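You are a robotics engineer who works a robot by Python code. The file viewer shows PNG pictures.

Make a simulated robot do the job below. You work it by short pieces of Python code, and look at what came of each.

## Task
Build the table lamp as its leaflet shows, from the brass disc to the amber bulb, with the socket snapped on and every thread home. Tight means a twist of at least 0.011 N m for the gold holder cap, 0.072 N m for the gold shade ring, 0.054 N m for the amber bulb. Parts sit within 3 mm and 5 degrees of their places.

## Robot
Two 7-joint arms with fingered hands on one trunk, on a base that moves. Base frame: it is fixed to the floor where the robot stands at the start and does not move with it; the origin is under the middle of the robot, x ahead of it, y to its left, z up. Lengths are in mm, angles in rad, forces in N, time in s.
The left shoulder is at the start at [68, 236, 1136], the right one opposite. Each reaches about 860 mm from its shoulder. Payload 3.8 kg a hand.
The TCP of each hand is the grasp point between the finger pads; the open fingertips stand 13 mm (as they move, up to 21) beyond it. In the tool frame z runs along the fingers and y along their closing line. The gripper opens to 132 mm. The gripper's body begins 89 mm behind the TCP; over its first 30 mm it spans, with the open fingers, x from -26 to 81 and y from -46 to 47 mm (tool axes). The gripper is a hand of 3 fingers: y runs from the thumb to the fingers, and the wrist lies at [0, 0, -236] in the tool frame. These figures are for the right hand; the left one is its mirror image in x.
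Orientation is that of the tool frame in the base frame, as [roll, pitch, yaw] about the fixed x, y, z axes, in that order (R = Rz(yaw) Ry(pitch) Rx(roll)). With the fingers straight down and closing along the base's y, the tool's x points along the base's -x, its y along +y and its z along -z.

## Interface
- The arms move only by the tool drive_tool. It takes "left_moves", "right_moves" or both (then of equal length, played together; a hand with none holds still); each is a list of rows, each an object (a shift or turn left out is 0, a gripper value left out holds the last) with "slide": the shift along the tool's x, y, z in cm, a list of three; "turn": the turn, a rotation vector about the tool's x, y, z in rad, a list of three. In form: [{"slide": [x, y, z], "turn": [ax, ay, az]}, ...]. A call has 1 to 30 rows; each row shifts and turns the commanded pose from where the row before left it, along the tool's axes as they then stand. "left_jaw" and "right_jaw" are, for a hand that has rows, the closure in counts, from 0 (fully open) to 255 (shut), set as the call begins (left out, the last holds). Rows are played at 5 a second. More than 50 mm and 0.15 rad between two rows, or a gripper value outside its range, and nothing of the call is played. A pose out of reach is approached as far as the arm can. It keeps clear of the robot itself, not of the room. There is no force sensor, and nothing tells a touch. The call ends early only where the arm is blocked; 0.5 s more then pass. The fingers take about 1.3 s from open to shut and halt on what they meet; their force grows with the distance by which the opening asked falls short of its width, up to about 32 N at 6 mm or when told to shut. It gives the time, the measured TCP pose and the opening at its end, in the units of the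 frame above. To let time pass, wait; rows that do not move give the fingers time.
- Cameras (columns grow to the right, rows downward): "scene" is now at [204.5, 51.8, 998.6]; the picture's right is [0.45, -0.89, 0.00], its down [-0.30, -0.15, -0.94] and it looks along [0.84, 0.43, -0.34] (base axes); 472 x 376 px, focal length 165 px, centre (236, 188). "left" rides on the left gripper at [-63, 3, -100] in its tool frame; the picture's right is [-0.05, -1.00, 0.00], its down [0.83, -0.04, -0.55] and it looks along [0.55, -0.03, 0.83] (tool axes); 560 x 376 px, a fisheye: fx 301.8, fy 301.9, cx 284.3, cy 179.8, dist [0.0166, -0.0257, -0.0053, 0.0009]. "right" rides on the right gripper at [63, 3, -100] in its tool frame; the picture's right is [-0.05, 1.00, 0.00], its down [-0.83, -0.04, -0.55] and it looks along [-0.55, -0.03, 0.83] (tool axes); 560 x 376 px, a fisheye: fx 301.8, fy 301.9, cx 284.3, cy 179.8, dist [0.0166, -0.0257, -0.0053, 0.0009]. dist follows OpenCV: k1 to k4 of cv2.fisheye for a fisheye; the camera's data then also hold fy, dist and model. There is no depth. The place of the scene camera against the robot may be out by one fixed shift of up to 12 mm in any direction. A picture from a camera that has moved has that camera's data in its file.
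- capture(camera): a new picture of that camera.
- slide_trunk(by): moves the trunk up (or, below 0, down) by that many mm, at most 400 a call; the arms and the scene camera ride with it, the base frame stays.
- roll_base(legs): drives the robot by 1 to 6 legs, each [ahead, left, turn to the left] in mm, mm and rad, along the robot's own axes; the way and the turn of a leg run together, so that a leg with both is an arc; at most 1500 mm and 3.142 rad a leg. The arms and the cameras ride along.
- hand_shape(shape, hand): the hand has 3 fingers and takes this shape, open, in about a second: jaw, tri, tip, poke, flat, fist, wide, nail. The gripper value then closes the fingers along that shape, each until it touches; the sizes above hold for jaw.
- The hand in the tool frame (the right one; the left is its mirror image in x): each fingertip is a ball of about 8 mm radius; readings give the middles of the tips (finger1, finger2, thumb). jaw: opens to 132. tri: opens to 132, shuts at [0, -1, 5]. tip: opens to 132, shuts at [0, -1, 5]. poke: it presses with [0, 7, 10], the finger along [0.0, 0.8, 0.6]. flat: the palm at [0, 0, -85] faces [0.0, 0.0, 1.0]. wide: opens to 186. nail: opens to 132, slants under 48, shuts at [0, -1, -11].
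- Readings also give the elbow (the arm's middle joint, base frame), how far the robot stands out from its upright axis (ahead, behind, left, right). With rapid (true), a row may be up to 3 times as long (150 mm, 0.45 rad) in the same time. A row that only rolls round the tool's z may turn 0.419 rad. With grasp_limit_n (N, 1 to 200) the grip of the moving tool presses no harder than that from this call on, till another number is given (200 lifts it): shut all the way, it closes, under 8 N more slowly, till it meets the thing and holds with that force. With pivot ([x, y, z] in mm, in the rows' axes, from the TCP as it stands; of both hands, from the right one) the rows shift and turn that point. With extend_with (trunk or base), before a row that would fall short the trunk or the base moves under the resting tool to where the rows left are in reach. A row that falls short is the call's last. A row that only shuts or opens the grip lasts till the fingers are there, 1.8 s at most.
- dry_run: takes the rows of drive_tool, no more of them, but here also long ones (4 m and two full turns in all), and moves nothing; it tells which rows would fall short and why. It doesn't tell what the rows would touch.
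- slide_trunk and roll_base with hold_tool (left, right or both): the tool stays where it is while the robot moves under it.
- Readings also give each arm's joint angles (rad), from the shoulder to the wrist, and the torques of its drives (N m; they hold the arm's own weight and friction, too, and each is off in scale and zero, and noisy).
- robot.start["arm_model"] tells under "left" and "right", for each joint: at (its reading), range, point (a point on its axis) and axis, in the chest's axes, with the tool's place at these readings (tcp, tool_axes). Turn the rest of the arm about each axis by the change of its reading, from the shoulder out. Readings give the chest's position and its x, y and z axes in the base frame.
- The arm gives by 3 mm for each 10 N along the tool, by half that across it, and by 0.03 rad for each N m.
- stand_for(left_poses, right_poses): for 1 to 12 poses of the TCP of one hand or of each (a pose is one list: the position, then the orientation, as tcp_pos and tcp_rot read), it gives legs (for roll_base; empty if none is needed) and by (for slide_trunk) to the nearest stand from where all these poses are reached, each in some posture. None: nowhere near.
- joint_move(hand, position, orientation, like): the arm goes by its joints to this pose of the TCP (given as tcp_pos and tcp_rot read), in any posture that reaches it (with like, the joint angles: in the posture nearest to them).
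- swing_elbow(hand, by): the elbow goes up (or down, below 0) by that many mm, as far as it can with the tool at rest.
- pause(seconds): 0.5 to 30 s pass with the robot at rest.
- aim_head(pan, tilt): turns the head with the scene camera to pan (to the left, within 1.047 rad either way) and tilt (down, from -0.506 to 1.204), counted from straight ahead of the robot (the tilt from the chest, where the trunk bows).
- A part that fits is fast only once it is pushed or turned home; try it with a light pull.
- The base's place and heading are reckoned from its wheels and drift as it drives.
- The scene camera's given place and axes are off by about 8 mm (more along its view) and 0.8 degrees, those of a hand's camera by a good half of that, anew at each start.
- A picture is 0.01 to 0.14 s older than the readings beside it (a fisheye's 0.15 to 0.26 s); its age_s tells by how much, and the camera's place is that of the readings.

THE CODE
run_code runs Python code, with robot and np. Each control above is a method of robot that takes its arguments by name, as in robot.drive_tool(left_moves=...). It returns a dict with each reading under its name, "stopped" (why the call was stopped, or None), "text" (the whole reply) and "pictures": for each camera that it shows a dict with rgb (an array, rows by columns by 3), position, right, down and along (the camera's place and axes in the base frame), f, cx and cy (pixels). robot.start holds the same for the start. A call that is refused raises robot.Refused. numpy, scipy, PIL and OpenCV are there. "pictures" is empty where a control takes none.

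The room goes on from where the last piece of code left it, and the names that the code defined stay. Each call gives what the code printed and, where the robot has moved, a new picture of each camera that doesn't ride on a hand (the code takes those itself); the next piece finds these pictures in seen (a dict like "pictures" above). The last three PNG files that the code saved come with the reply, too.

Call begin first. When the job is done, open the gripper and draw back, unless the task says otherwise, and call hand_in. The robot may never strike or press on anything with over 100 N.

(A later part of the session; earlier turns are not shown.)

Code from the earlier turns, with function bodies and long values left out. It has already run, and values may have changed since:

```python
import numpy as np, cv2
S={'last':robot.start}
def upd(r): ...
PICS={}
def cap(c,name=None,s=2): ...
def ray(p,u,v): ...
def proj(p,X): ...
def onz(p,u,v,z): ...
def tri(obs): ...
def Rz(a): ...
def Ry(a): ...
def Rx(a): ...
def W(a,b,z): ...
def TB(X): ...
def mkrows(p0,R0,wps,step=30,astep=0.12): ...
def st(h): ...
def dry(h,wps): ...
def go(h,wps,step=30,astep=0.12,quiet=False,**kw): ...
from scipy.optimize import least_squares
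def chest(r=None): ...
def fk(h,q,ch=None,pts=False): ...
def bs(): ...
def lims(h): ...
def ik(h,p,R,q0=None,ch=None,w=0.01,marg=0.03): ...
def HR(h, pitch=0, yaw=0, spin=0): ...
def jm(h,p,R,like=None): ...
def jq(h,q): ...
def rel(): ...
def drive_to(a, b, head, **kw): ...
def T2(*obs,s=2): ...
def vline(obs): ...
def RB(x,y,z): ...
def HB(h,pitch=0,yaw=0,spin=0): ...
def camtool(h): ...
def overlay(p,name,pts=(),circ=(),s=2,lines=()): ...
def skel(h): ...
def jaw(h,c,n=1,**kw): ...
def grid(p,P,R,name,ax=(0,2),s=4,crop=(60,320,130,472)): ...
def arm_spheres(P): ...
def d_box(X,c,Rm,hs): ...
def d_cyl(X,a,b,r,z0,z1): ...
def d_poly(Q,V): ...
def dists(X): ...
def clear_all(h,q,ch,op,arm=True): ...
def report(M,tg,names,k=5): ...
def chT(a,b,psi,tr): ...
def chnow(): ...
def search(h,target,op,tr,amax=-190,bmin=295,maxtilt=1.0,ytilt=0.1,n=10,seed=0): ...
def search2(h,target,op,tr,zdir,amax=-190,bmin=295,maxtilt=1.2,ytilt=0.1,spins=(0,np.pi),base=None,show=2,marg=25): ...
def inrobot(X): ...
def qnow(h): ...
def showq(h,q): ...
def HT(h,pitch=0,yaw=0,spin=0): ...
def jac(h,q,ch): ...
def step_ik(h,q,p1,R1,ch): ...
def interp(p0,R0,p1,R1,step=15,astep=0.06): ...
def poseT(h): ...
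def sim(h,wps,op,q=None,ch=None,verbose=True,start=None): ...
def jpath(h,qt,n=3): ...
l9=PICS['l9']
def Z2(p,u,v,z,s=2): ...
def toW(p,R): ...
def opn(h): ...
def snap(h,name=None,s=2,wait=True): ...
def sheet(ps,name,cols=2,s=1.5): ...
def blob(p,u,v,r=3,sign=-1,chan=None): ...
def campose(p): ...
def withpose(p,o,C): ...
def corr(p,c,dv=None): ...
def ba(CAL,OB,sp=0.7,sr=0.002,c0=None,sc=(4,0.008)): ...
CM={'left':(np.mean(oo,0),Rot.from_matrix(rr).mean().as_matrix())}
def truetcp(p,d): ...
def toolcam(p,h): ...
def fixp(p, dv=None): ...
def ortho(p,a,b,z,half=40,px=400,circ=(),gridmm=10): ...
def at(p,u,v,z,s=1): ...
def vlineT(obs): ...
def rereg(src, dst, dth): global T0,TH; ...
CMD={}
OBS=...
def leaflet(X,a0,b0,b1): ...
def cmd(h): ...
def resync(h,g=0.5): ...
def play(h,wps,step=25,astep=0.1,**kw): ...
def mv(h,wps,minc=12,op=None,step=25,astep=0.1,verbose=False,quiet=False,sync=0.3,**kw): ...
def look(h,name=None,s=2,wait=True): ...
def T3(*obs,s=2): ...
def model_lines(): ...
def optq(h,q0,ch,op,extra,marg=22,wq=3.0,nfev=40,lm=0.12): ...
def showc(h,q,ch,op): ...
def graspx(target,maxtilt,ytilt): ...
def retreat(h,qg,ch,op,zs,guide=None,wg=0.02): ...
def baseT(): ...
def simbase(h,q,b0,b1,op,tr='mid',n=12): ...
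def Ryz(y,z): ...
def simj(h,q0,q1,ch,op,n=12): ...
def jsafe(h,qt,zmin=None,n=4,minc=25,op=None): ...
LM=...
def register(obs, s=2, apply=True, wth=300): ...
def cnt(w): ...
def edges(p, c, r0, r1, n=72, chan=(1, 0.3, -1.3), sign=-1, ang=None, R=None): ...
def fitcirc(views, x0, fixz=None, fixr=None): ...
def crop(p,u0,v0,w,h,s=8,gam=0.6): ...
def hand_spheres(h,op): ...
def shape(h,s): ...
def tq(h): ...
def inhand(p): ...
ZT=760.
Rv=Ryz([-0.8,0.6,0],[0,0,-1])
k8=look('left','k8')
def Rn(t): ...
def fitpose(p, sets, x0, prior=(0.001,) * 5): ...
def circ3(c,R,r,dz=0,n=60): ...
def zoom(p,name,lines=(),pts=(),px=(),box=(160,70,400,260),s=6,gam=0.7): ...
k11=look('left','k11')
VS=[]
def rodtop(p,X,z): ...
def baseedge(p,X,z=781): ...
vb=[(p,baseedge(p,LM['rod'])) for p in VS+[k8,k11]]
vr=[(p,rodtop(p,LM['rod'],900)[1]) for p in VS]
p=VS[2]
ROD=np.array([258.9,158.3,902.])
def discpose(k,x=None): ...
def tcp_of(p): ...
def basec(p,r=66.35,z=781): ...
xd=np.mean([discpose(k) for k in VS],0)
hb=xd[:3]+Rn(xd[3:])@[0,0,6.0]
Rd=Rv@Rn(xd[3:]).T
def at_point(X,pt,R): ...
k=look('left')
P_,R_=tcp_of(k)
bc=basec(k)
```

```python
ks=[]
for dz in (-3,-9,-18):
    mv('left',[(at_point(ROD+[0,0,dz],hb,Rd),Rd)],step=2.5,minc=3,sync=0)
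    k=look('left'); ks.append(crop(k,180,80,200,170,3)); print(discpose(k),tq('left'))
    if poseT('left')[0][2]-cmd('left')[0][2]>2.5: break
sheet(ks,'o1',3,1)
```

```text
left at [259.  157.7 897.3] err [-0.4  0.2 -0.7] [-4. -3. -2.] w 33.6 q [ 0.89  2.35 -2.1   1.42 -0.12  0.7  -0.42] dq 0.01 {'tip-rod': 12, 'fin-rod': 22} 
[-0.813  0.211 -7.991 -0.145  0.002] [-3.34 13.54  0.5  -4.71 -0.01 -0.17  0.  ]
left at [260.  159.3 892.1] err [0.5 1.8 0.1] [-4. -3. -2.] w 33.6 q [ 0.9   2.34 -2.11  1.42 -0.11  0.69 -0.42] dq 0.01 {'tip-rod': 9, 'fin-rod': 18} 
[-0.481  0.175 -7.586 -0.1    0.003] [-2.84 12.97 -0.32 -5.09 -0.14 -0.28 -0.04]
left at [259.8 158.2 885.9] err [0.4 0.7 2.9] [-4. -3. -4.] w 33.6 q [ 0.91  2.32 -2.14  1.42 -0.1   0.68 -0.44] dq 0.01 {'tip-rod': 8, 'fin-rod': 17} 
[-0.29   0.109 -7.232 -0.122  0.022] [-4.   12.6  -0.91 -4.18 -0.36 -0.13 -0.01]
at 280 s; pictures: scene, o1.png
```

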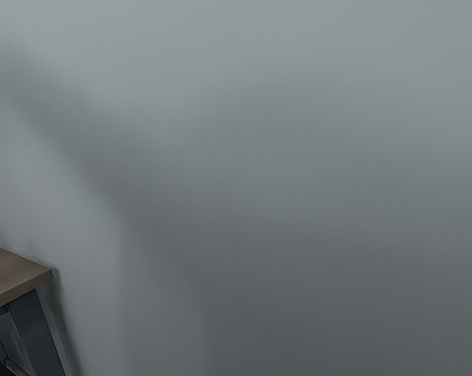

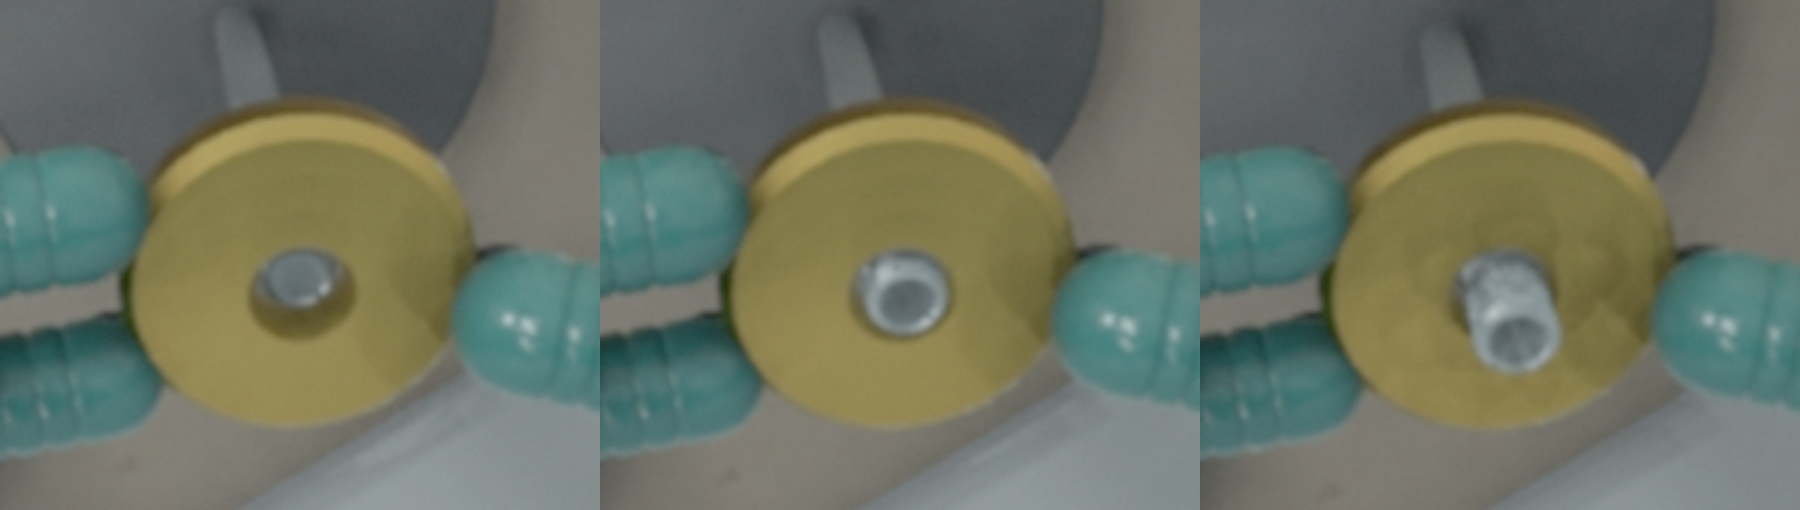

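```python
ks=[]
for dz in (-22,-32,-50,-70):
    mv('left',[(at_point(ROD+[0,0,dz],hb,Rd),Rd)],step=3,minc=-5,sync=0)
    k=look('left'); ks.append(crop(k,150,60,260,280,2)); print(tq('left'),poseT('left')[0])
    if poseT('left')[0][2]-cmd('left')[0][2]>3.5: break
sheet(ks,'o1',4,1)
```

```text
left at [259.2 157.9 880.9] err [-0.2  0.3  1.9] [-4. -3. -4.] w 33.6 q [ 0.92  2.31 -2.15  1.41 -0.09  0.67 -0.44] dq 0.01 {'tip-rod': 8, 'fin-rod': 17} 
[-3.88 12.64 -1.55 -4.44 -0.3  -0.18  0.01] [259.194 157.892 880.9  ]
left at [259.8 158.4 871.2] err [0.4 0.9 2.2] [-4. -3. -2.] w 33.6 q [ 0.93  2.3  -2.17  1.41 -0.08  0.65 -0.45] dq 0.01 {'tip-rod': 8, 'fin-rod': 17} 
[-2.78 12.65 -0.09 -4.17 -0.12 -0.08  0.  ] [259.761 158.338 871.2  ]
left at [261.1 157.3 851.3] err [ 1.7 -0.3  0.3] [-4. -3. -2.] w 33.6 q [ 0.98  2.25 -2.23  1.4  -0.04  0.62 -0.48] dq 0.01 {'tip-rod': 9, 'fin-rod': 17} 
[-3.26 12.9   0.22 -4.76 -0.04 -0.1  -0.04] [260.904 157.332 851.2  ]
left at [259.  157.7 832. ] err [-0.4  0.2  1. ] [-4. -3. -2.] w 33.6 q [ 1.03  2.21 -2.3   1.39  0.01  0.58 -0.51] dq 0.01 {'tip-rod': 8, 'fin-rod': 16} 
[-2.71 11.99  0.19 -3.68  0.04 -0.17 -0.04] [259.036 157.733 831.8  ]
at 287 s; pictures: scene
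```

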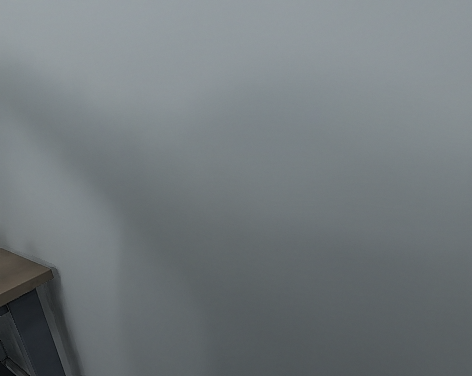

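View /workdir/runs/start0/o1.png

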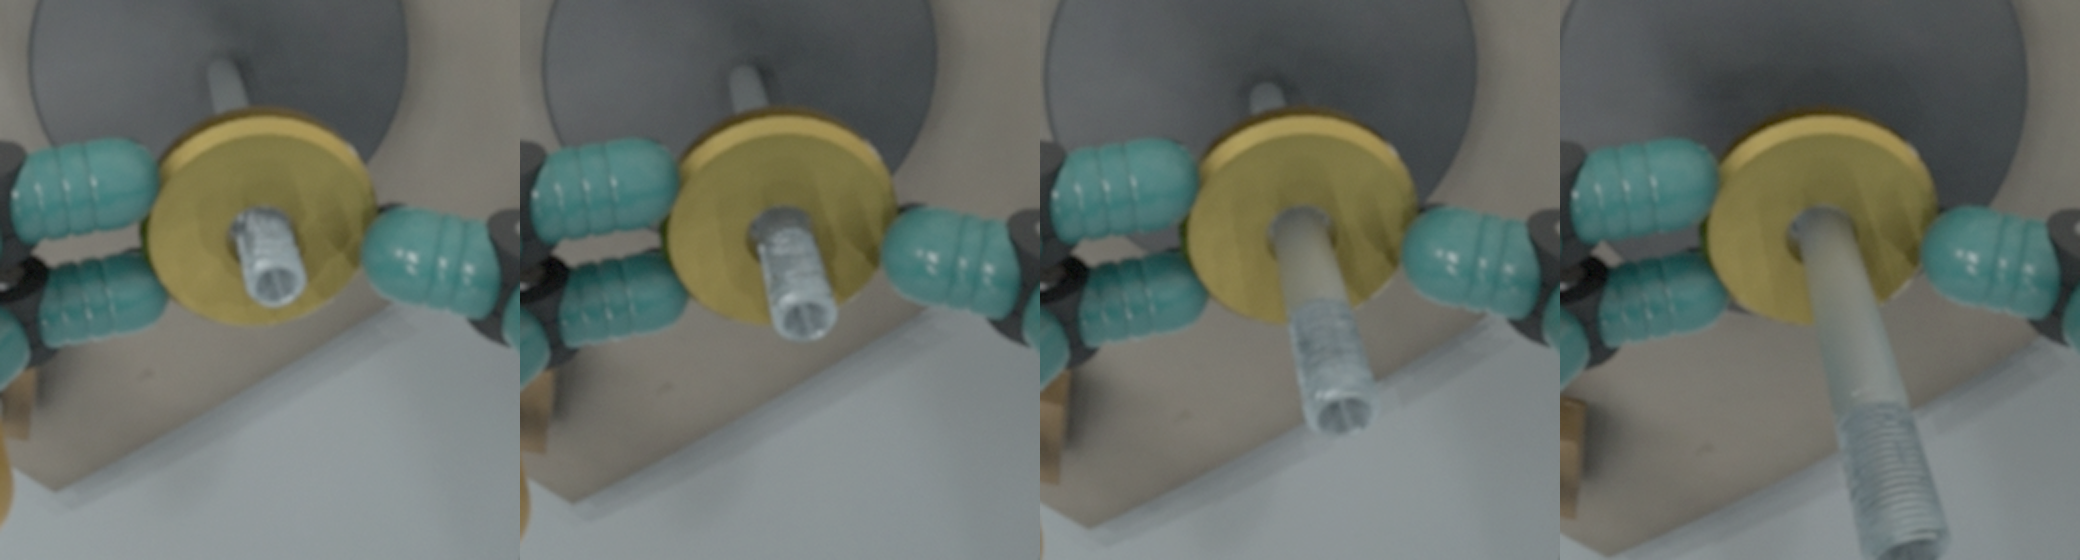

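```python
mv('left',[(at_point(ROD+[0,0,-77],hb,Rd),Rd)],step=3,minc=-5,sync=0)
r=jaw('left',150,grasp_limit_n=200); print(r['left_grip_width'])
k=look('left')
p,R=cmd('left')
mv('left',[([p[0],p[1],940],R)],step=15,minc=-5)
shape('left','jaw')
mv('left',[([290,190,950],Rv)],step=15)
k2=look('left'); sheet([k,k2],'o1',2,1.5); print(basec(k2))
```

```text
left at [259.7 157.5 824.9] err [ 0.3 -0.   0.9] [-4. -3. -2.] w 33.6 q [ 1.05  2.19 -2.33  1.38  0.03  0.57 -0.53] dq 0.01 {'tip-rod': 9, 'body-rod': 12} 
51.8
left at [260.1 157.  941.4] err [ 0.6 -0.6  1.4] [ 1. -5.  0.] w 54.3 q [ 0.83  2.42 -2.01  1.41 -0.15  0.8  -0.39] dq 0.01 {'tip-rod': 47, 'fin-rod': 54} 
left at [289.5 190.1 949.2] err [-0.5  0.1 -0.8] [-3.  4.  5.] w 131.1 q [ 0.99  2.26 -2.29  1.02 -0.04  1.14 -0.52] dq 0.01 {'fin-yard': 65, 'tip-rod': 74} 
(array([258.143, 158.799, 781.   ,  66.35 ]), np.float64(0.25))
at 294 s; pictures: scene, o1.png
```

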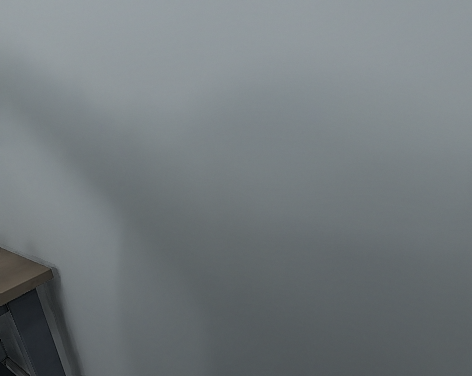

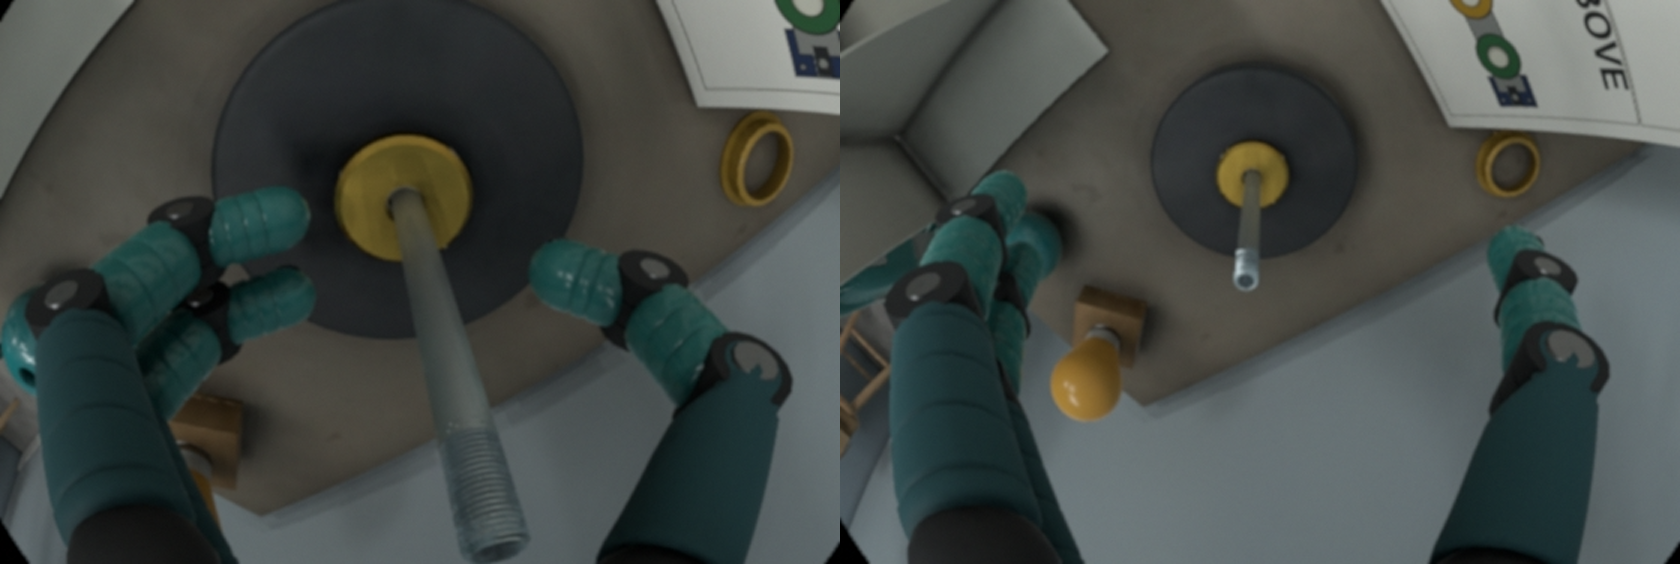

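```python
def arm_spheres(P):
    sh,el,wr=P[1],P[3],P[5]; out=[];tags=[]
    for t in np.linspace(0,1,7): out.append([*(sh*(1-t)+el*t),np.interp(t,[0,0.3,0.5,1],[72,55,47,50])]); tags.append('upper')
    for t in np.linspace(0.08,0.96,18): out.append([*(el*(1-t)+wr*t),np.interp(t,[0,0.3,0.5,1],[50,42,38,32])]); tags.append('fore')
    return np.array(out),tags
CAP=np.array([620,186.7,0.]); OBS['cyl']['rod']=(259,158,6,ZT,903)
def tips_tool(op):
    ty=op/2+8; return np.array([[12,ty,4.8],[-12,ty,4.8],[0,-ty-0.5,3.8]])
def pinchx(k,hc,op=40):
    T=tips_tool(op)
    def ex(p,R):
        X=p+T@R.T; m=(X[k]+X[2])/2
        return np.r_[(m[:2]-CAP[:2])*10,(X[k,2]-ZT-hc)*10,(X[2,2]-ZT-hc)*10,10*max(0,ZT+9-X[1-k,2])]
    return ex
ch1=chT(-190,318,-1.82,'mid')
for k in (0,1):
  for sp in (0,3.14,0.6,-0.6,2.5,-2.5):
    z=np.array([.35,.57,-.74]); R0=Ryz(np.cross([0,0,1],z),z)@Rz(sp)
    q,_,_=ik('left',np.array([620,187,785.]),R0,[0.9,1.8,-2.2,1.1,-0.8,0.7,np.clip(-sp,-2.6,2.6)],ch=ch1,w=0.03)
    q=optq('left',q,ch1,46,pinchx(k,14),wq=0.3,nfev=80,lm=0.08); print(k,sp,np.abs(pinchx(k,14)(*fk('left',q,ch1))).max().round(),end=' '); showc('left',q,ch1,46)
```

```text
0 0 11.0 [623.  187.7 781.1] q [ 0.94  1.74 -2.49  1.03 -0.5   0.71 -0.02] z [ 0.28  0.53 -0.8 ] y [-0.74  0.65  0.17] elb [ 326.   78. 1160.] wr [556.  61. 969.] {'fin-three_rib': -1, 'fore-three': 11, 'fin-wallB': 12, 'tip-wallB': 20}
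0 3.14 41.0 [616.8 179.1 776.4] q [ 0.63  1.75 -2.11  0.94 -0.43  0.84 -2.92] z [ 0.19  0.51 -0.84] y [ 0.92 -0.39 -0.03] elb [ 333.   93. 1153.] wr [571.  59. 975.] {'fin-wallB': 0, 'fin-three_rib': 2, 'fore-three': 8, 'tip-three_rib': 14}
0 0.6 11.0 [623.  187.7 781.1] q [ 0.94  1.74 -2.49  1.03 -0.5   0.71 -0.02] z [ 0.28  0.53 -0.8 ] y [-0.74  0.65  0.17] elb [ 326.   78. 1160.] wr [556.  61. 969.] {'fin-three_rib': -1, 'fore-three': 11, 'fin-wallB': 12, 'tip-wallB': 20}
0 -0.6 5.0 [622.1 187.7 781.1] q [ 0.81  1.67 -2.4   0.87 -0.38  0.88  0.04] z [ 0.21  0.59 -0.78] y [-0.84  0.51  0.16] elb [ 327.   76. 1136.] wr [572.  49. 965.] {'fin-three_rib': 1, 'fin-wallB': 4, 'wrist-wallR': 13, 'tip-three_rib': 17}
0 2.5 41.0 [616.8 179.1 776.4] q [ 0.63  1.75 -2.11  0.94 -0.43  0.84 -2.92] z [ 0.19  0.51 -0.84] y [ 0.92 -0.39 -0.03] elb [ 333.   93. 1153.] wr [571.  59. 975.] {'fin-wallB': 0, 'fin-three_rib': 2, 'fore-three': 8, 'tip-three_rib': 14}
0 -2.5 50.0 [616.5 179.5 777.5] q [ 0.85  1.73 -2.49  0.94 -0.11  0.8   2.92] z [ 0.17  0.45 -0.88] y [ 0.81 -0.57 -0.13] elb [ 329.   83. 1153.] wr [576.  74. 985.] {'fore-three': -1, 'fin-three_rib': 2, 'fin-wallB': 3, 'tip-wallB': 18}
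1 0 38.0 [617.6 178.9 776.5] q [ 0.82  1.68 -2.49  0.87 -0.1   0.87  0.17] z [ 0.16  0.49 -0.86] y [-0.96  0.27 -0.02] elb [ 328.   79. 1140.] wr [580.  64. 980.] {'fin-wallB': -1, 'fin-three_rib': 2, 'fore-three': 7, 'tip-three_rib': 13}
1 3.14 5.0 [619.2 188.  781.2] q [ 0.31  1.77 -1.59  1.03 -0.95  0.89 -2.33] z [ 0.3   0.61 -0.73] y [ 0.95 -0.26  0.17] elb [ 337.  105. 1157.] wr [549.  44. 955.] {'fin-three_rib': 0, 'fin-wallB': 4, 'wrist-wallR': 8, 'fore-wallR': 15}
1 0.6 38.0 [617.6 178.9 776.5] q [ 0.82  1.68 -2.49  0.87 -0.1   0.87  0.17] z [ 0.16  0.49 -0.86] y [-0.96  0.27 -0.02] elb [ 328.   79. 1140.] wr [580.  64. 980.] {'fin-wallB': -1, 'fin-three_rib': 2, 'fore-three': 7, 'tip-three_rib': 13}
1 -0.6 38.0 [617.6 178.9 776.5] q [ 0.82  1.68 -2.49  0.87 -0.1   0.87  0.17] z [ 0.16  0.49 -0.86] y [-0.96  0.27 -0.02] elb [ 328.   79. 1140.] wr [580.  64. 980.] {'fin-wallB': -1, 'fin-three_rib': 2, 'fore-three': 7, 'tip-three_rib': 13}
1 2.5 5.0 [619.2 188.  781.2] q [ 0.34  1.77 -1.63  1.03 -0.94  0.89 -2.33] z [ 0.3   0.61 -0.74] y [ 0.95 -0.26  0.17] elb [ 337.  104. 1157.] wr [549.  44. 955.] {'fin-three_rib': 0, 'fin-wallB': 4, 'wrist-wallR': 8, 'fore-wallR': 15}
1 -2.5 70.0 [622.5 186.9 780.5] q [ 0.85  1.74 -2.49  0.96 -0.14  0.76  2.92] z [ 0.2   0.46 -0.87] y [ 0.8  -0.59 -0.12] elb [ 329.   84. 1157.] wr [575.  79. 985.] {'fore-three': -6, 'fin-wallB': -1, 'fin-three_rib': 8, 'tip-wallB': 12}
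at 294 s; pictures: none, as the robot has not moved
```

```python
for tr in ('mid','top'):
  for base in [(-195,300,-1.55),(-175,300,-1.55),(-155,300,-1.55),(-175,300,-1.65),(-175,340,-1.6)]:
    ch1=chT(*base,tr)
    q=optq('left',np.array([0.96,1.87,-2.03,1.06,-0.15,0.81,1.18]),ch1,46,graspx(np.array([620,186.7,ZT+19]),0.15,0.06),wq=0.3,nfev=60,marg=18); print(tr,base,end=' '); showc('left',q,ch1,46)
```

```text
mid (-195, 300, -1.55) [620.  186.7 780.1] q [ 0.44  1.81 -1.63  0.86  0.01  0.95  1.05] z [-0.02 -0.05 -1.  ] y [-0.57 -0.82  0.05] elb [ 368.  227. 1169.] wr [ 624.  198. 1016.] {'fore-three': -2, 'box-wallB': 11, 'fin-wallB': 11, 'body-wallB': 14}
mid (-175, 300, -1.55) [619.9 186.7 779.2] q [ 0.55  1.87 -1.73  1.01 -0.01  0.87  1.06] z [-0.02 -0.04 -1.  ] y [-0.57 -0.82  0.04] elb [ 385.  227. 1190.] wr [ 626.  196. 1015.] {'fore-three': 5, 'box-wallB': 10, 'fin-wallB': 11, 'wrist-wallB': 12}
mid (-155, 300, -1.55) [620.  186.7 779. ] q [ 0.59  1.95 -1.73  1.18 -0.08  0.75  1.13] z [-0.01 -0.03 -1.  ] y [-0.56 -0.83  0.03] elb [ 400.  231. 1212.] wr [ 622.  194. 1015.] {'fore-three': 10, 'box-wallB': 12, 'fin-wallB': 12, 'body-wallB': 15}
mid (-175, 300, -1.65) [619.9 186.7 779.3] q [-0.69  1.81 -0.6   0.97  0.1   0.87  2.02] z [-0.01 -0.03 -1.  ] y [ 0.4  -0.92  0.02] elb [ 381.  212. 1189.] wr [ 623.  193. 1016.] {'fore-three': 4, 'box-wallB': 7, 'fin-wallB': 10, 'wrist-wallB': 15}
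mid (-175, 340, -1.6) [620.  186.7 779.4] q [ 0.33  1.85 -1.51  0.96  0.01  0.89  1.09] z [-0.03 -0.06 -1.  ] y [-0.57 -0.82  0.06] elb [ 382.  243. 1183.] wr [ 626.  200. 1015.] {'fore-three': 4, 'box-wallB': 10, 'fin-wallB': 10, 'wrist-wallB': 12}
top (-195, 300, -1.55) [619.9 186.8 780.3] q [ 0.58  1.62 -1.93  0.74 -0.03  0.89  2.11] z [ 0.01 -0.06 -1.  ] y [ 0.38 -0.92  0.06] elb [ 368.  247. 1176.] wr [ 617.  201. 1016.] {'fore-three': -3, 'box-wallB': 10, 'fin-wallB': 12, 'body-wallB': 21}
top (-175, 300, -1.55) [620.  186.7 779.2] q [ 0.64  1.67 -1.96  0.86 -0.05  0.84  1.13] z [-0.02 -0.06 -1.  ] y [-0.57 -0.82  0.06] elb [ 388.  249. 1193.] wr [ 624.  201. 1015.] {'fore-three': 5, 'box-wallB': 10, 'fin-wallB': 11, 'body-wallB': 14}
top (-155, 300, -1.55) [620.  186.7 779. ] q [ 0.79  1.74 -2.09  1.05 -0.12  0.71  1.2 ] z [ 0.   -0.05 -1.  ] y [-0.55 -0.83  0.04] elb [ 407.  251. 1218.] wr [ 620.  199. 1015.] {'fore-three': 11, 'box-wallB': 12, 'fin-wallB': 13, 'body-wallB': 16}
top (-175, 300, -1.65) [619.9 186.7 779.2] q [ 0.06  1.72 -1.44  0.91 -0.02  0.81  2.1 ] z [-0.   -0.05 -1.  ] y [ 0.39 -0.92  0.05] elb [ 388.  239. 1199.] wr [ 621.  199. 1015.] {'fore-three': 5, 'box-wallB': 9, 'fin-wallB': 11, 'wrist-wallB': 17}
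top (-175, 340, -1.6) [620.  186.7 779.4] q [ 0.57  1.66 -1.88  0.81 -0.07  0.87  1.18] z [-0.02 -0.06 -1.  ] y [-0.57 -0.82  0.06] elb [ 386.  263. 1186.] wr [ 624.  202. 1015.] {'fore-three': 3, 'box-wallB': 11, 'fin-wallB': 11, 'body-wallB': 14}
at 294 s; pictures: none, as the robot has not moved
```

```python
print(Z2(l9,641,697,0),Z2(l9,556,703,0),Z2(PICS['l10'],612,715,0))
st('right')
sim('left',[([290,190,1090],Rv)],132)
mv('left',[([300,190,1090],Rv)])
r=upd(robot.aim_head(pan=-0.55,tilt=0.5)); cap('scene','s1'); cap('right','r8')
```

```text
[-1526.414   174.763     0.   ] [-1529.743   479.223     0.   ] [-1533.807   179.485     0.   ]
right tcp [-649.1  -71.7  405.1] tab [-1056.246   496.874   405.1  ] rpy [-3.087  0.408  1.28 ] w 79.1 q [-0.25   0.656 -0.318  0.806  0.079  0.197 -0.661] elb [-885.  571.  902.] stop None t 293.8
 -> [ 290.  190. 1090.] err 0.0 q [ 0.86  2.35 -2.1   0.74 -0.1   1.52 -0.5 ] lim 0.21 elb [  -6.  230. 1311.] {'tip-yard': 52, 'fin-yard': 54, 'tip-cage': 136, 'tip-rod': 136}
left at [ 302.2  193.2 1088.4] err [ 2.2  3.2 -1.6] [-1.  3.  5.] w 131.1 q [ 0.96  2.28 -2.25  0.58 -0.05  1.6  -0.53] dq 0.05 {'tip-yard': 82, 'fin-yard': 88}
at 298 s; pictures: scene, s1.png, r8.png
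```

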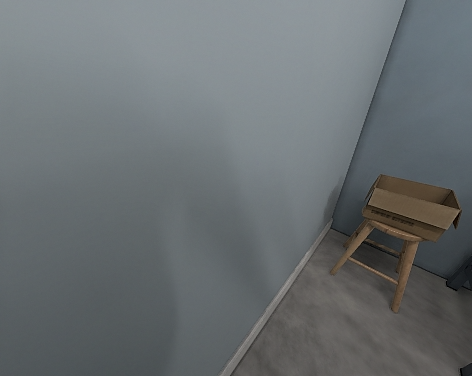

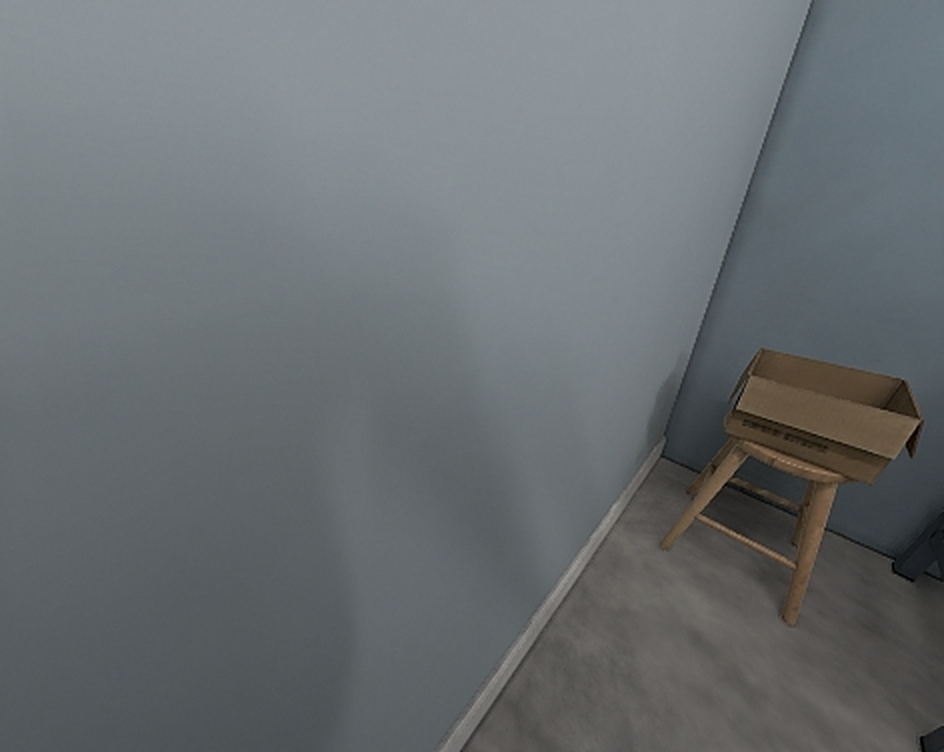

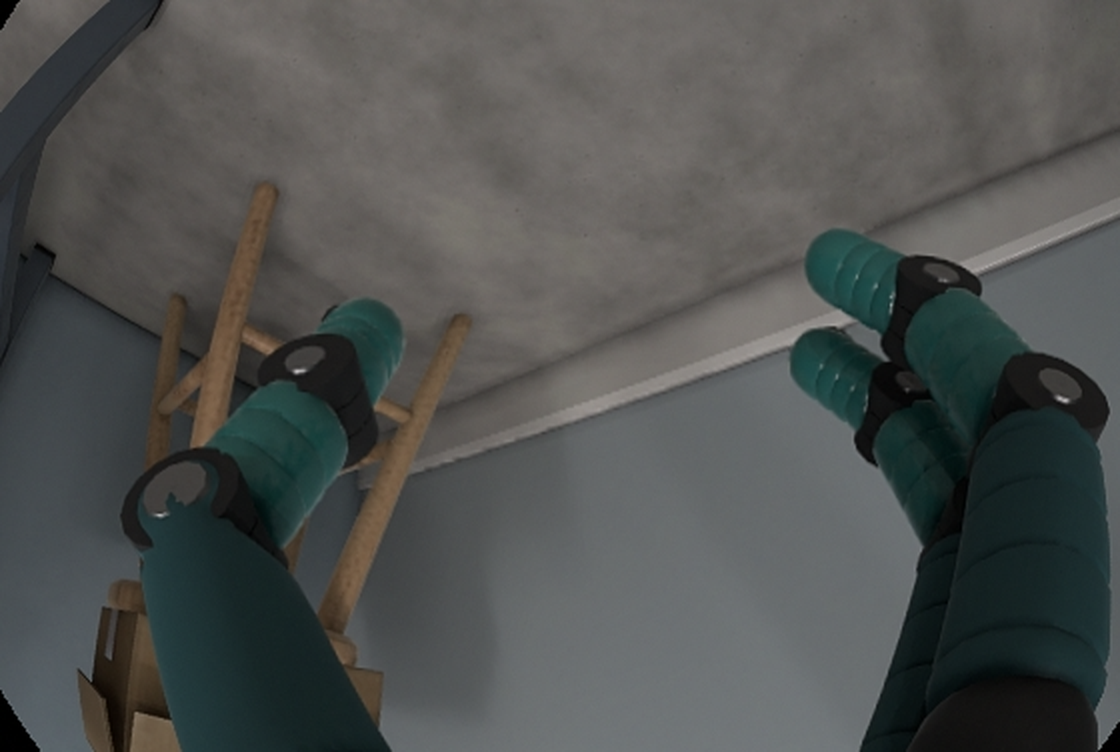

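```python
def sil(p,pts,ax):
    for u,v in pts:
        d=ray(p,u/2,v/2); o=np.array(p['position']); t=((np.array(ax)-o[:2])@d[:2])/(d[:2]@d[:2]); X=o+t*d; print((X-[*ax,0]).round(),round(np.hypot(*(X[:2]-ax))))
print('l0'); sil(PICS['l0'],[(630,745),(637,690),(650,650),(680,612),(715,592),(655,600),(656,500),(645,380)],(-0.9,1.4))
print('l4'); sil(PICS['l4'],[(590,745),(583,690),(588,640),(605,590),(635,555),(608,560),(622,480),(622,340)],(-0.9,1.4))
r=upd(robot.aim_head(pan=0.5,tilt=0.4))
drive_to(-450,1150,-1.7); CMD.clear(); st('left')
k=look('left','k12')
```

```text
l0
[-30. 197. 914.] 199
[-32. 185. 846.] 188
[-33. 166. 793.] 169
[-33. 124. 740.] 129
[-27.  77. 715.] 82
[-34. 154. 721.] 157
[-34. 135. 549.] 139
[-33. 121. 253.] 125
l4
[ -74.  192. 1007.] 206
[-74. 199. 938.] 213
[-74. 192. 869.] 206
[-71. 168. 790.] 183
[-63. 125. 728.] 140
[-71. 162. 740.] 177
[-65. 134. 582.] 149
[-58. 107. 172.] 122
base tab [-446.141 1165.247] head -1.69 chest [-447.598 1147.309 1133.5  ] bow 0.333 out [280.0, 280.0, 894.0, 643.0] trunk [-430.0, 51.0] stop None
left tcp [ 509.4  950.2 1089. ] tab [ 362.827 1107.312 1089.   ] rpy [ 3.142 -0.005 -1.754] w 131.1 q [ 0.962  2.279 -2.246  0.581 -0.047  1.595 -0.527] elb [  66. 1100. 1288.] stop None t 304.6
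at 305 s; pictures: scene, k12.png
```

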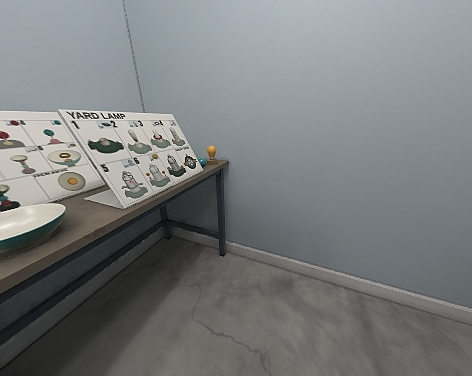

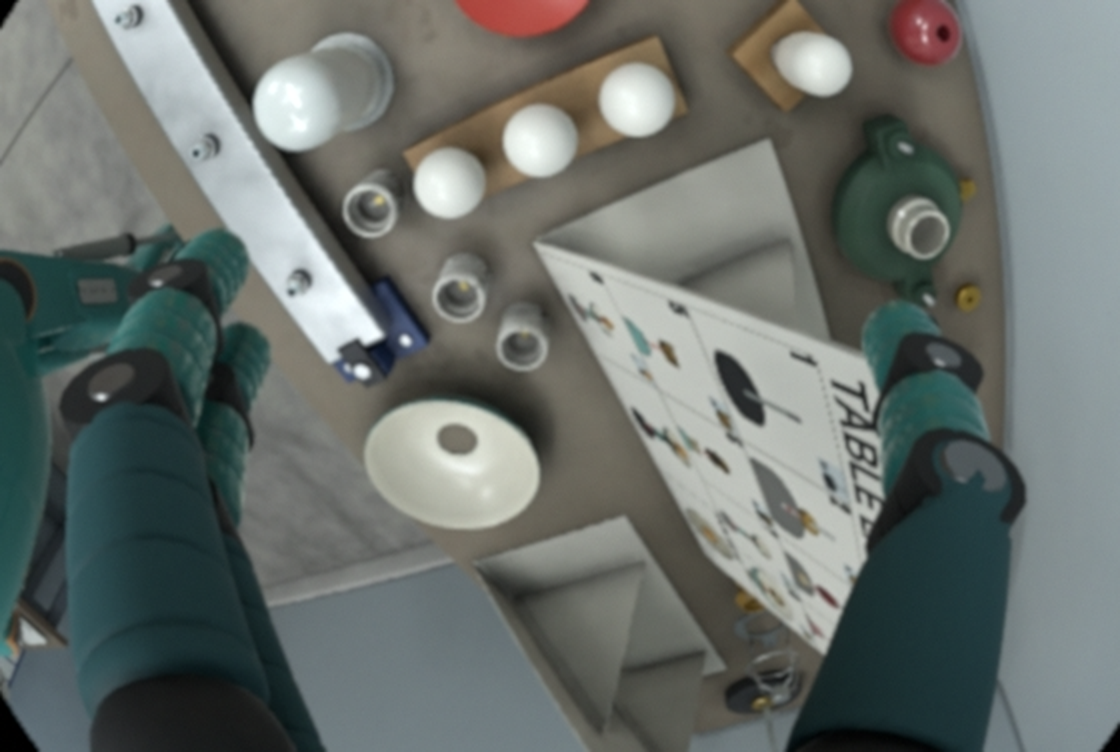

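```python
k12=PICS['k12']
for n,(u,v,z) in dict(ball=(924,28,785),tabBL=(535,243,763),plateBL=(770,140,762),front1=(50,5,760),front2=(440,547,760),back1=(965,65,760),back2=(1001,270,760),back3=(996,660,760),wb=(785,55,780),wbtop=(818,65,850),green=(897,208,775),greenlug=(885,130,775),yardFL=(476,565,763),yardPL=(626,517,762),shade=(457,438,762),dome=(350,80,765),bulbs=(637,98,850),nut=(967,298,768)).items():
    print(n,at(k12,u,v,z,2).round())
```

```text
ball [ 620. 1062.  785.]
tabBL [ 290. 1012.  763.]
plateBL [ 482. 1014.  762.]
front1 [  19. 1439.  760.]
front2 [ 21. 737. 760.]
back1 [ 665. 1017.  760.]
back2 [671. 818. 760.]
back3 [ 747. -182.  760.]
wb [ 510. 1074.  780.]
wbtop [ 506. 1076.  850.]
green [564. 929. 775.]
greenlug [569. 994. 775.]
yardFL [ 43. 694. 763.]
yardPL [233. 698. 762.]
shade [132. 871. 762.]
dome [ 232. 1188.  765.]
bulbs [ 401. 1097.  850.]
nut [624. 811. 768.]
at 305 s; pictures: none, as the robot has not moved
```

```python
OBS['tab']=(289,588,1014); OBS['cyl'].update(wb=(508,1075,26,ZT,890),wbs=(510,1074,48,ZT,787),green=(564,929,62,ZT,835),lug=(569,994,18,ZT,805),b3=(401,1097,28,ZT,875),b2=(335,1097,28,ZT,875),b1=(270,1097,28,ZT,875),dome=(232,1188,48,ZT,910),tray=(575,1245,100,ZT,800),shade=(132,871,88,ZT,815))
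BALL=np.array([620,1062,ZT+24.])
def ballx(maxtilt): return lambda p,R: np.r_[(p+R[:,2]*5-BALL)*10,300*max(0,np.arccos(np.clip(-R[2,2],-1,1))-maxtilt)]
for base in [(-230,1200,-1.6),(-230,1280,-1.6),(-230,1150,-1.3)]:
  ch1=chT(*base,'mid')
  for sp in (0,0.7,3.0,2.3):
    q,_,_=ik('left',BALL,HT('left',0.25,-0.5,sp+0.0),[1.3,1.7,-1.8,0.9,-0.6,0.9,-0.5-sp],ch=ch1,w=0.03)
    q=optq('left',q,ch1,62,ballx(0.45),wq=0.3,nfev=40,marg=25); print(base,sp,end=' '); showc('left',q,ch1,62)
```

```text
(-230, 1200, -1.6) 0 [ 618.5 1063.7  788.5] q [ 0.59  1.89 -2.05  1.14  1.01  0.63 -2.79] z [ 0.29 -0.32 -0.9 ] y [ 0.5   0.85 -0.14] elb [ 325. 1108. 1197.] wr [ 549. 1140. 1001.] {'fin-lug': 12, 'cam-wallB': 13, 'body-wb': 14, 'fin-tray': 16}
(-230, 1200, -1.6) 0.7 [ 618.5 1063.7  788.5] q [ 0.59  1.89 -2.05  1.14  1.01  0.63 -2.79] z [ 0.29 -0.32 -0.9 ] y [ 0.5   0.85 -0.14] elb [ 325. 1108. 1197.] wr [ 549. 1140. 1001.] {'fin-lug': 12, 'cam-wallB': 13, 'body-wb': 14, 'fin-tray': 16}
(-230, 1200, -1.6) 3.0 [ 619.4 1064.1  788.5] q [ 0.37  1.71 -2.06  0.78 -2.07 -1.06 -2.58] z [ 0.11 -0.42 -0.9 ] y [-0.49 -0.81  0.32] elb [ 333. 1114. 1141.] wr [ 593. 1164. 1001.] {'fin-lug': 19, 'fin-wallB': 21, 'tip-lug': 21, 'fin-tray': 22}
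(-230, 1200, -1.6) 2.3 [ 618.2 1060.9  788.8] q [-0.28  1.85 -0.62  1.09 -1.07  0.72 -2.88] z [ 0.35  0.24 -0.91] y [ 0.73 -0.67  0.1 ] elb [ 327. 1111. 1188.] wr [ 536. 1004. 1003.] {'body-wb': 9, 'fin-wallB': 10, 'tip-wallB': 12, 'fore-tab': 12}
(-230, 1280, -1.6) 0 [ 618.5 1063.7  788.5] q [ 0.67  1.89 -1.85  1.1   0.57  0.48 -2.41] z [ 0.29 -0.32 -0.9 ] y [ 0.5   0.85 -0.14] elb [ 324. 1178. 1195.] wr [ 549. 1140. 1001.] {'fin-lug': 12, 'cam-wallB': 13, 'body-wb': 14, 'fin-tray': 16}
(-230, 1280, -1.6) 0.7 [ 618.5 1063.7  788.5] q [ 0.69  1.89 -1.88  1.1   0.57  0.48 -2.41] z [ 0.29 -0.32 -0.9 ] y [ 0.5   0.85 -0.14] elb [ 324. 1178. 1195.] wr [ 549. 1140. 1001.] {'fin-lug': 12, 'cam-wallB': 13, 'body-wb': 14, 'fin-tray': 16}
(-230, 1280, -1.6) 3.0 [ 619.6 1062.2  789. ] q [ 0.91  1.55 -2.45  0.4  -2.74 -1.13 -1.05] z [ 0.07 -0.05 -1.  ] y [ 0.36 -0.93  0.07] elb [ 320. 1129. 1105.] wr [ 603. 1073. 1025.] {'fin-wallB': 15, 'cam-wb': 15, 'box-wallB': 17, 'tip-wallB': 22}
(-230, 1280, -1.6) 2.3 [ 618.1 1060.9  788.7] q [ 0.48  1.76 -1.15  0.95 -1.24  0.88 -2.88] z [ 0.36  0.22 -0.91] y [ 0.69 -0.72  0.1 ] elb [ 327. 1160. 1158.] wr [ 533. 1009. 1003.] {'body-wb': 7, 'fin-wallB': 12, 'tip-wallB': 13, 'cam-green': 13}
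(-230, 1150, -1.3) 0 [ 618.5 1063.7  788.5] q [ 0.94  1.88 -1.78  1.19 -0.    0.42 -2.18] z [ 0.29 -0.32 -0.9 ] y [ 0.5   0.85 -0.14] elb [ 331. 1202. 1197.] wr [ 549. 1140. 1001.] {'fin-lug': 12, 'cam-wallB': 13, 'body-wb': 14, 'fin-tray': 16}
(-230, 1150, -1.3) 0.7 [ 618.5 1063.7  788.5] q [ 0.97  1.88 -1.82  1.19  0.    0.42 -2.18] z [ 0.29 -0.32 -0.9 ] y [ 0.5   0.85 -0.14] elb [ 331. 1201. 1197.] wr [ 549. 1140. 1001.] {'fin-lug': 12, 'cam-wallB': 13, 'body-wb': 14, 'fin-tray': 16}
(-230, 1150, -1.3) 3.0 [ 619.5 1064.1  788.5] q [ 1.2   1.68 -2.39  0.79 -2.59 -0.92 -2.4 ] z [ 0.09 -0.43 -0.9 ] y [-0.47 -0.82  0.34] elb [ 340. 1160. 1154.] wr [ 597. 1165. 1001.] {'fin-lug': 19, 'fin-wallB': 21, 'tip-lug': 21, 'box-wallB': 21}
(-230, 1150, -1.3) 2.3 [ 618.1 1060.8  788.6] q [ 0.81  1.72 -1.21  1.14 -1.56  0.96 -2.88] z [ 0.35  0.23 -0.91] y [ 0.65 -0.76  0.06] elb [ 340. 1172. 1157.] wr [ 535. 1006. 1003.] {'body-wb': 9, 'cam-green': 13, 'fin-wallB': 13, 'tip-wallB': 14}
at 305 s; pictures: none, as the robot has not moved
```

```python
jaw('left',cnt(66))
Ra=Ryz([-1,-0.2,0],[0,0,-1]); Rb_=Ryz([0.3,-0.95,0],[0.05,0,-1])
mv('left',[([340,1090,1085],Ra),([320,1080,1085],Rb_)],verbose=True)
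drive_to(-240,1200,-1.6); CMD.clear(); st('left')
k=look('left','k13')
```

```text
-> [ 340. 1090. 1085.] err 0.1 q [ 0.64  2.38 -2.02  0.89  0.04  1.45  0.17] lim 0.18 elb [  41. 1083. 1329.] {'tip-tab': 92, 'fin-tab': 94, 'body-tab': 175, 'tip-dome': 177}
 -> [ 320. 1080. 1085.] err 0.0 q [ 0.19  2.44 -1.93  1.15  0.4   1.33  1.68] lim 0.12 elb [  14. 1033. 1351.] {'tip-tab': 105, 'fin-tab': 107, 'tip-tab_rib': 166, 'fin-tab_rib': 170}
left at [ 320.8 1079.4 1084.9] err [ 0.8 -0.6 -0.1] [2. 2. 1.] w 66.1 q [ 0.19  2.44 -1.93  1.14  0.39  1.33  1.68] dq 0.01 {'tip-tab': 103, 'fin-tab': 106} 
base tab [-248.451 1205.606] head -1.611 chest [-248.099 1180.341 1133.5  ] bow 0.333 out [280.0, 280.0, 817.0, 643.0] trunk [-430.0, 51.0] stop None
left tcp [ 640.2 1063.4 1084.3] tab [ 522.369 1174.165 1084.3  ] rpy [ 3.13  -0.045  0.701] w 66.1 q [ 0.19   2.44  -1.93   1.141  0.391  1.33   1.679] elb [ 222. 1103. 1353.] stop None t 315.7
at 316 s; pictures: scene, k13.png
```

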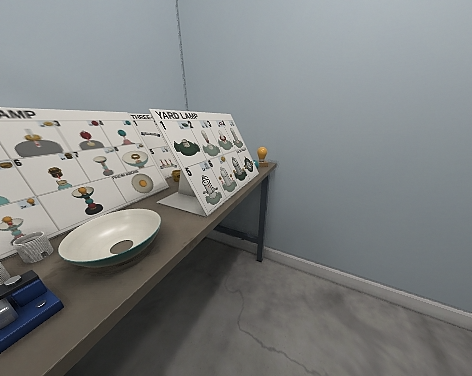

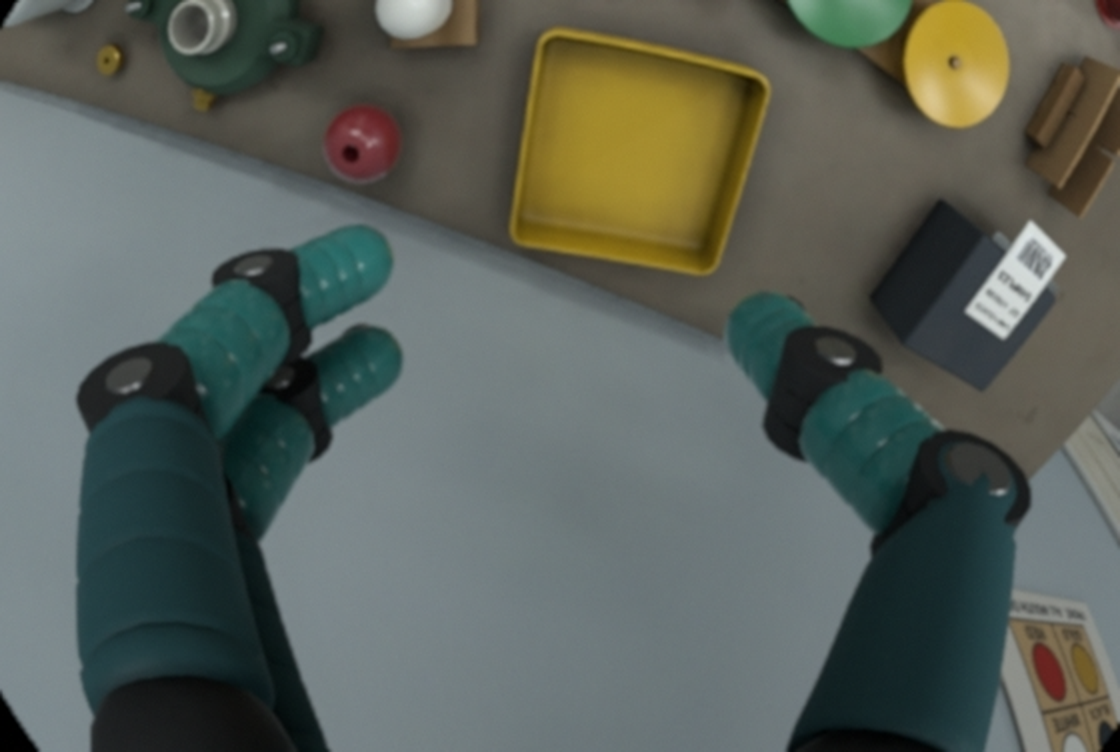

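```python
drive_to(-212,1190,-1.611); CMD.clear()
ka=look('left','ka')
mv('left',[([575,1085,980],Rb_)],verbose=True)
kb=look('left','kb')
```

```text
base tab [-212.846 1187.733] head -1.605 chest [-211.998 1164.304 1134.5  ] bow 0.333 out [280.0, 280.0, 818.0, 642.0] trunk [-430.0, 51.0] stop None
 -> [ 575. 1085.  980.] err 0.0 q [ 0.07  2.33 -1.59  1.21  0.31  1.08  1.79] lim 0.24 elb [ 283. 1069. 1318.] {'box-wallB': 58, 'fin-wallB': 61, 'tip-wallB': 68, 'body-wallB': 71}
left at [ 574.2 1086.1  980.3] err [-0.8  1.1  0.3] [1. 4. 3.] w 66.1 q [ 0.07  2.32 -1.59  1.21  0.31  1.08  1.79] dq 0.01 {'box-wallB': 59, 'fin-wallB': 62}
at 320 s; pictures: scene, ka.png, kb.png
```

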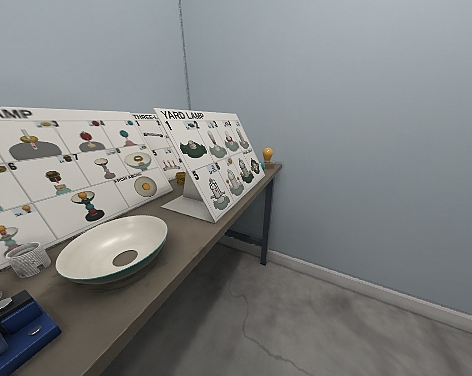

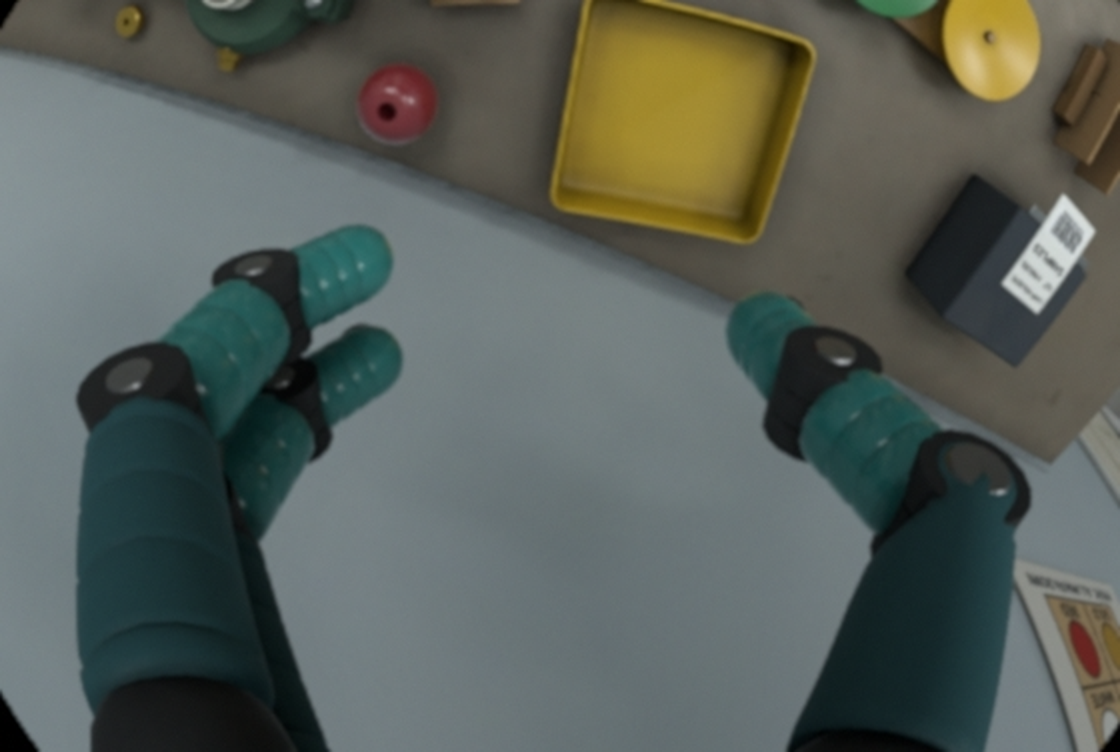

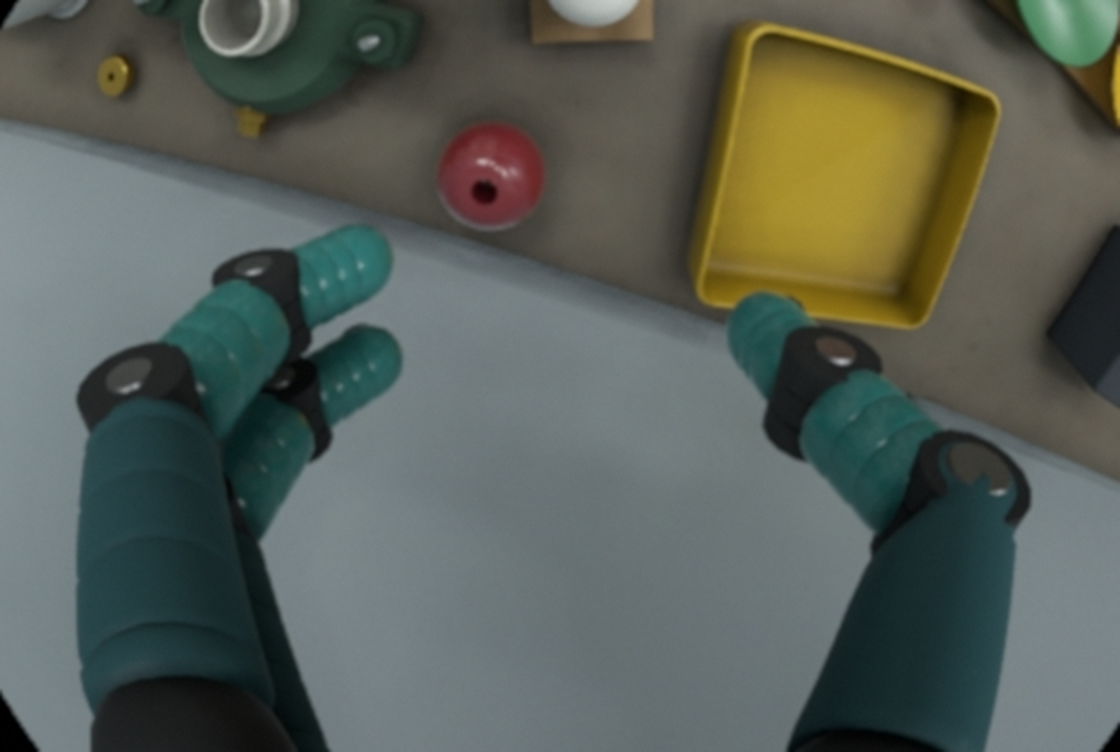

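```python
def frame_to(p,c):
    z=np.array(c,float)-p['position']; z/=np.linalg.norm(z); x=np.cross([0.01,0.02,1],z) if abs(z[2])<0.9 else np.cross([0,1.,0],z); x/=np.linalg.norm(x); return np.stack([x,np.cross(z,x),z],1)
def fitsphere(ps,c,r,chan,fixr=None,dr=5,mask=None):
    x=np.r_[c,r].astype(float)
    for it in range(2):
        D=[]
        for p in ps:
            e=edges(p,x[:3],x[3]-dr,x[3]+dr,chan=chan,R=frame_to(p,x[:3]))
            if mask is not None: e=e[mask(e)]
            D.append((np.array(p['position']),np.array([ray(p,u,v) for u,v in e[:,:2]])))
        x0=x.copy()
        f=lambda x: np.concatenate([np.linalg.norm(np.cross(d,x[:3]-o),axis=1)-(fixr or x[3]) for o,d in D]+[1e-3*(x-x0)])
        x=least_squares(f,x,loss='cauchy',f_scale=0.25).x
    return x,np.median(np.abs(f(x))).round(2)
ka,kb,k13=PICS['ka'],PICS['kb'],PICS['k13']
c0=tri([(ka,199,52),(kb,245.5,88)])[0]; print(c0)
RED=(1,-0.6,-0.4)
print(fitsphere([ka,kb],c0,26,RED)); print('hole',T3((ka,387,110),(kb,484,191)))
print('edge',at(kb,470,238,760,2),at(kb,200,162,760,2),at(kb,640,290,760,2),'lug',at(kb,410,40,785,2),'stand',at(kb,532,42,780,2),at(kb,652,39,780,2),'tray',at(kb,698,298,795,2),at(kb,738,28,795,2))
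print('wb',T3((k12,814,64),(k13,413,8)),np.linalg.norm(k13['position']-[508,1075,860])*37.5/2/302)
```

```text
[ 621.478 1060.98   782.771]
(array([ 617.727, 1060.977,  789.458,   26.029]), np.float64(0.47))
hole (array([ 618.674, 1060.47 ,  812.005]), [0.1, 0.1])
edge [ 669.957 1059.642  760.   ] [671.825 881.079 760.   ] [ 667.045 1165.335  760.   ] lug [ 565.559 1002.019  785.   ] stand [ 549.873 1057.792  780.   ] [ 527.953 1110.097  780.   ] tray [ 642.941 1186.237  795.   ] [ 505.832 1141.892  795.   ]
wb (array([ 515.768, 1069.111,  815.452]), [0.2, 0.2]) 20.69871692144224
at 320 s; pictures: none, as the robot has not moved
```

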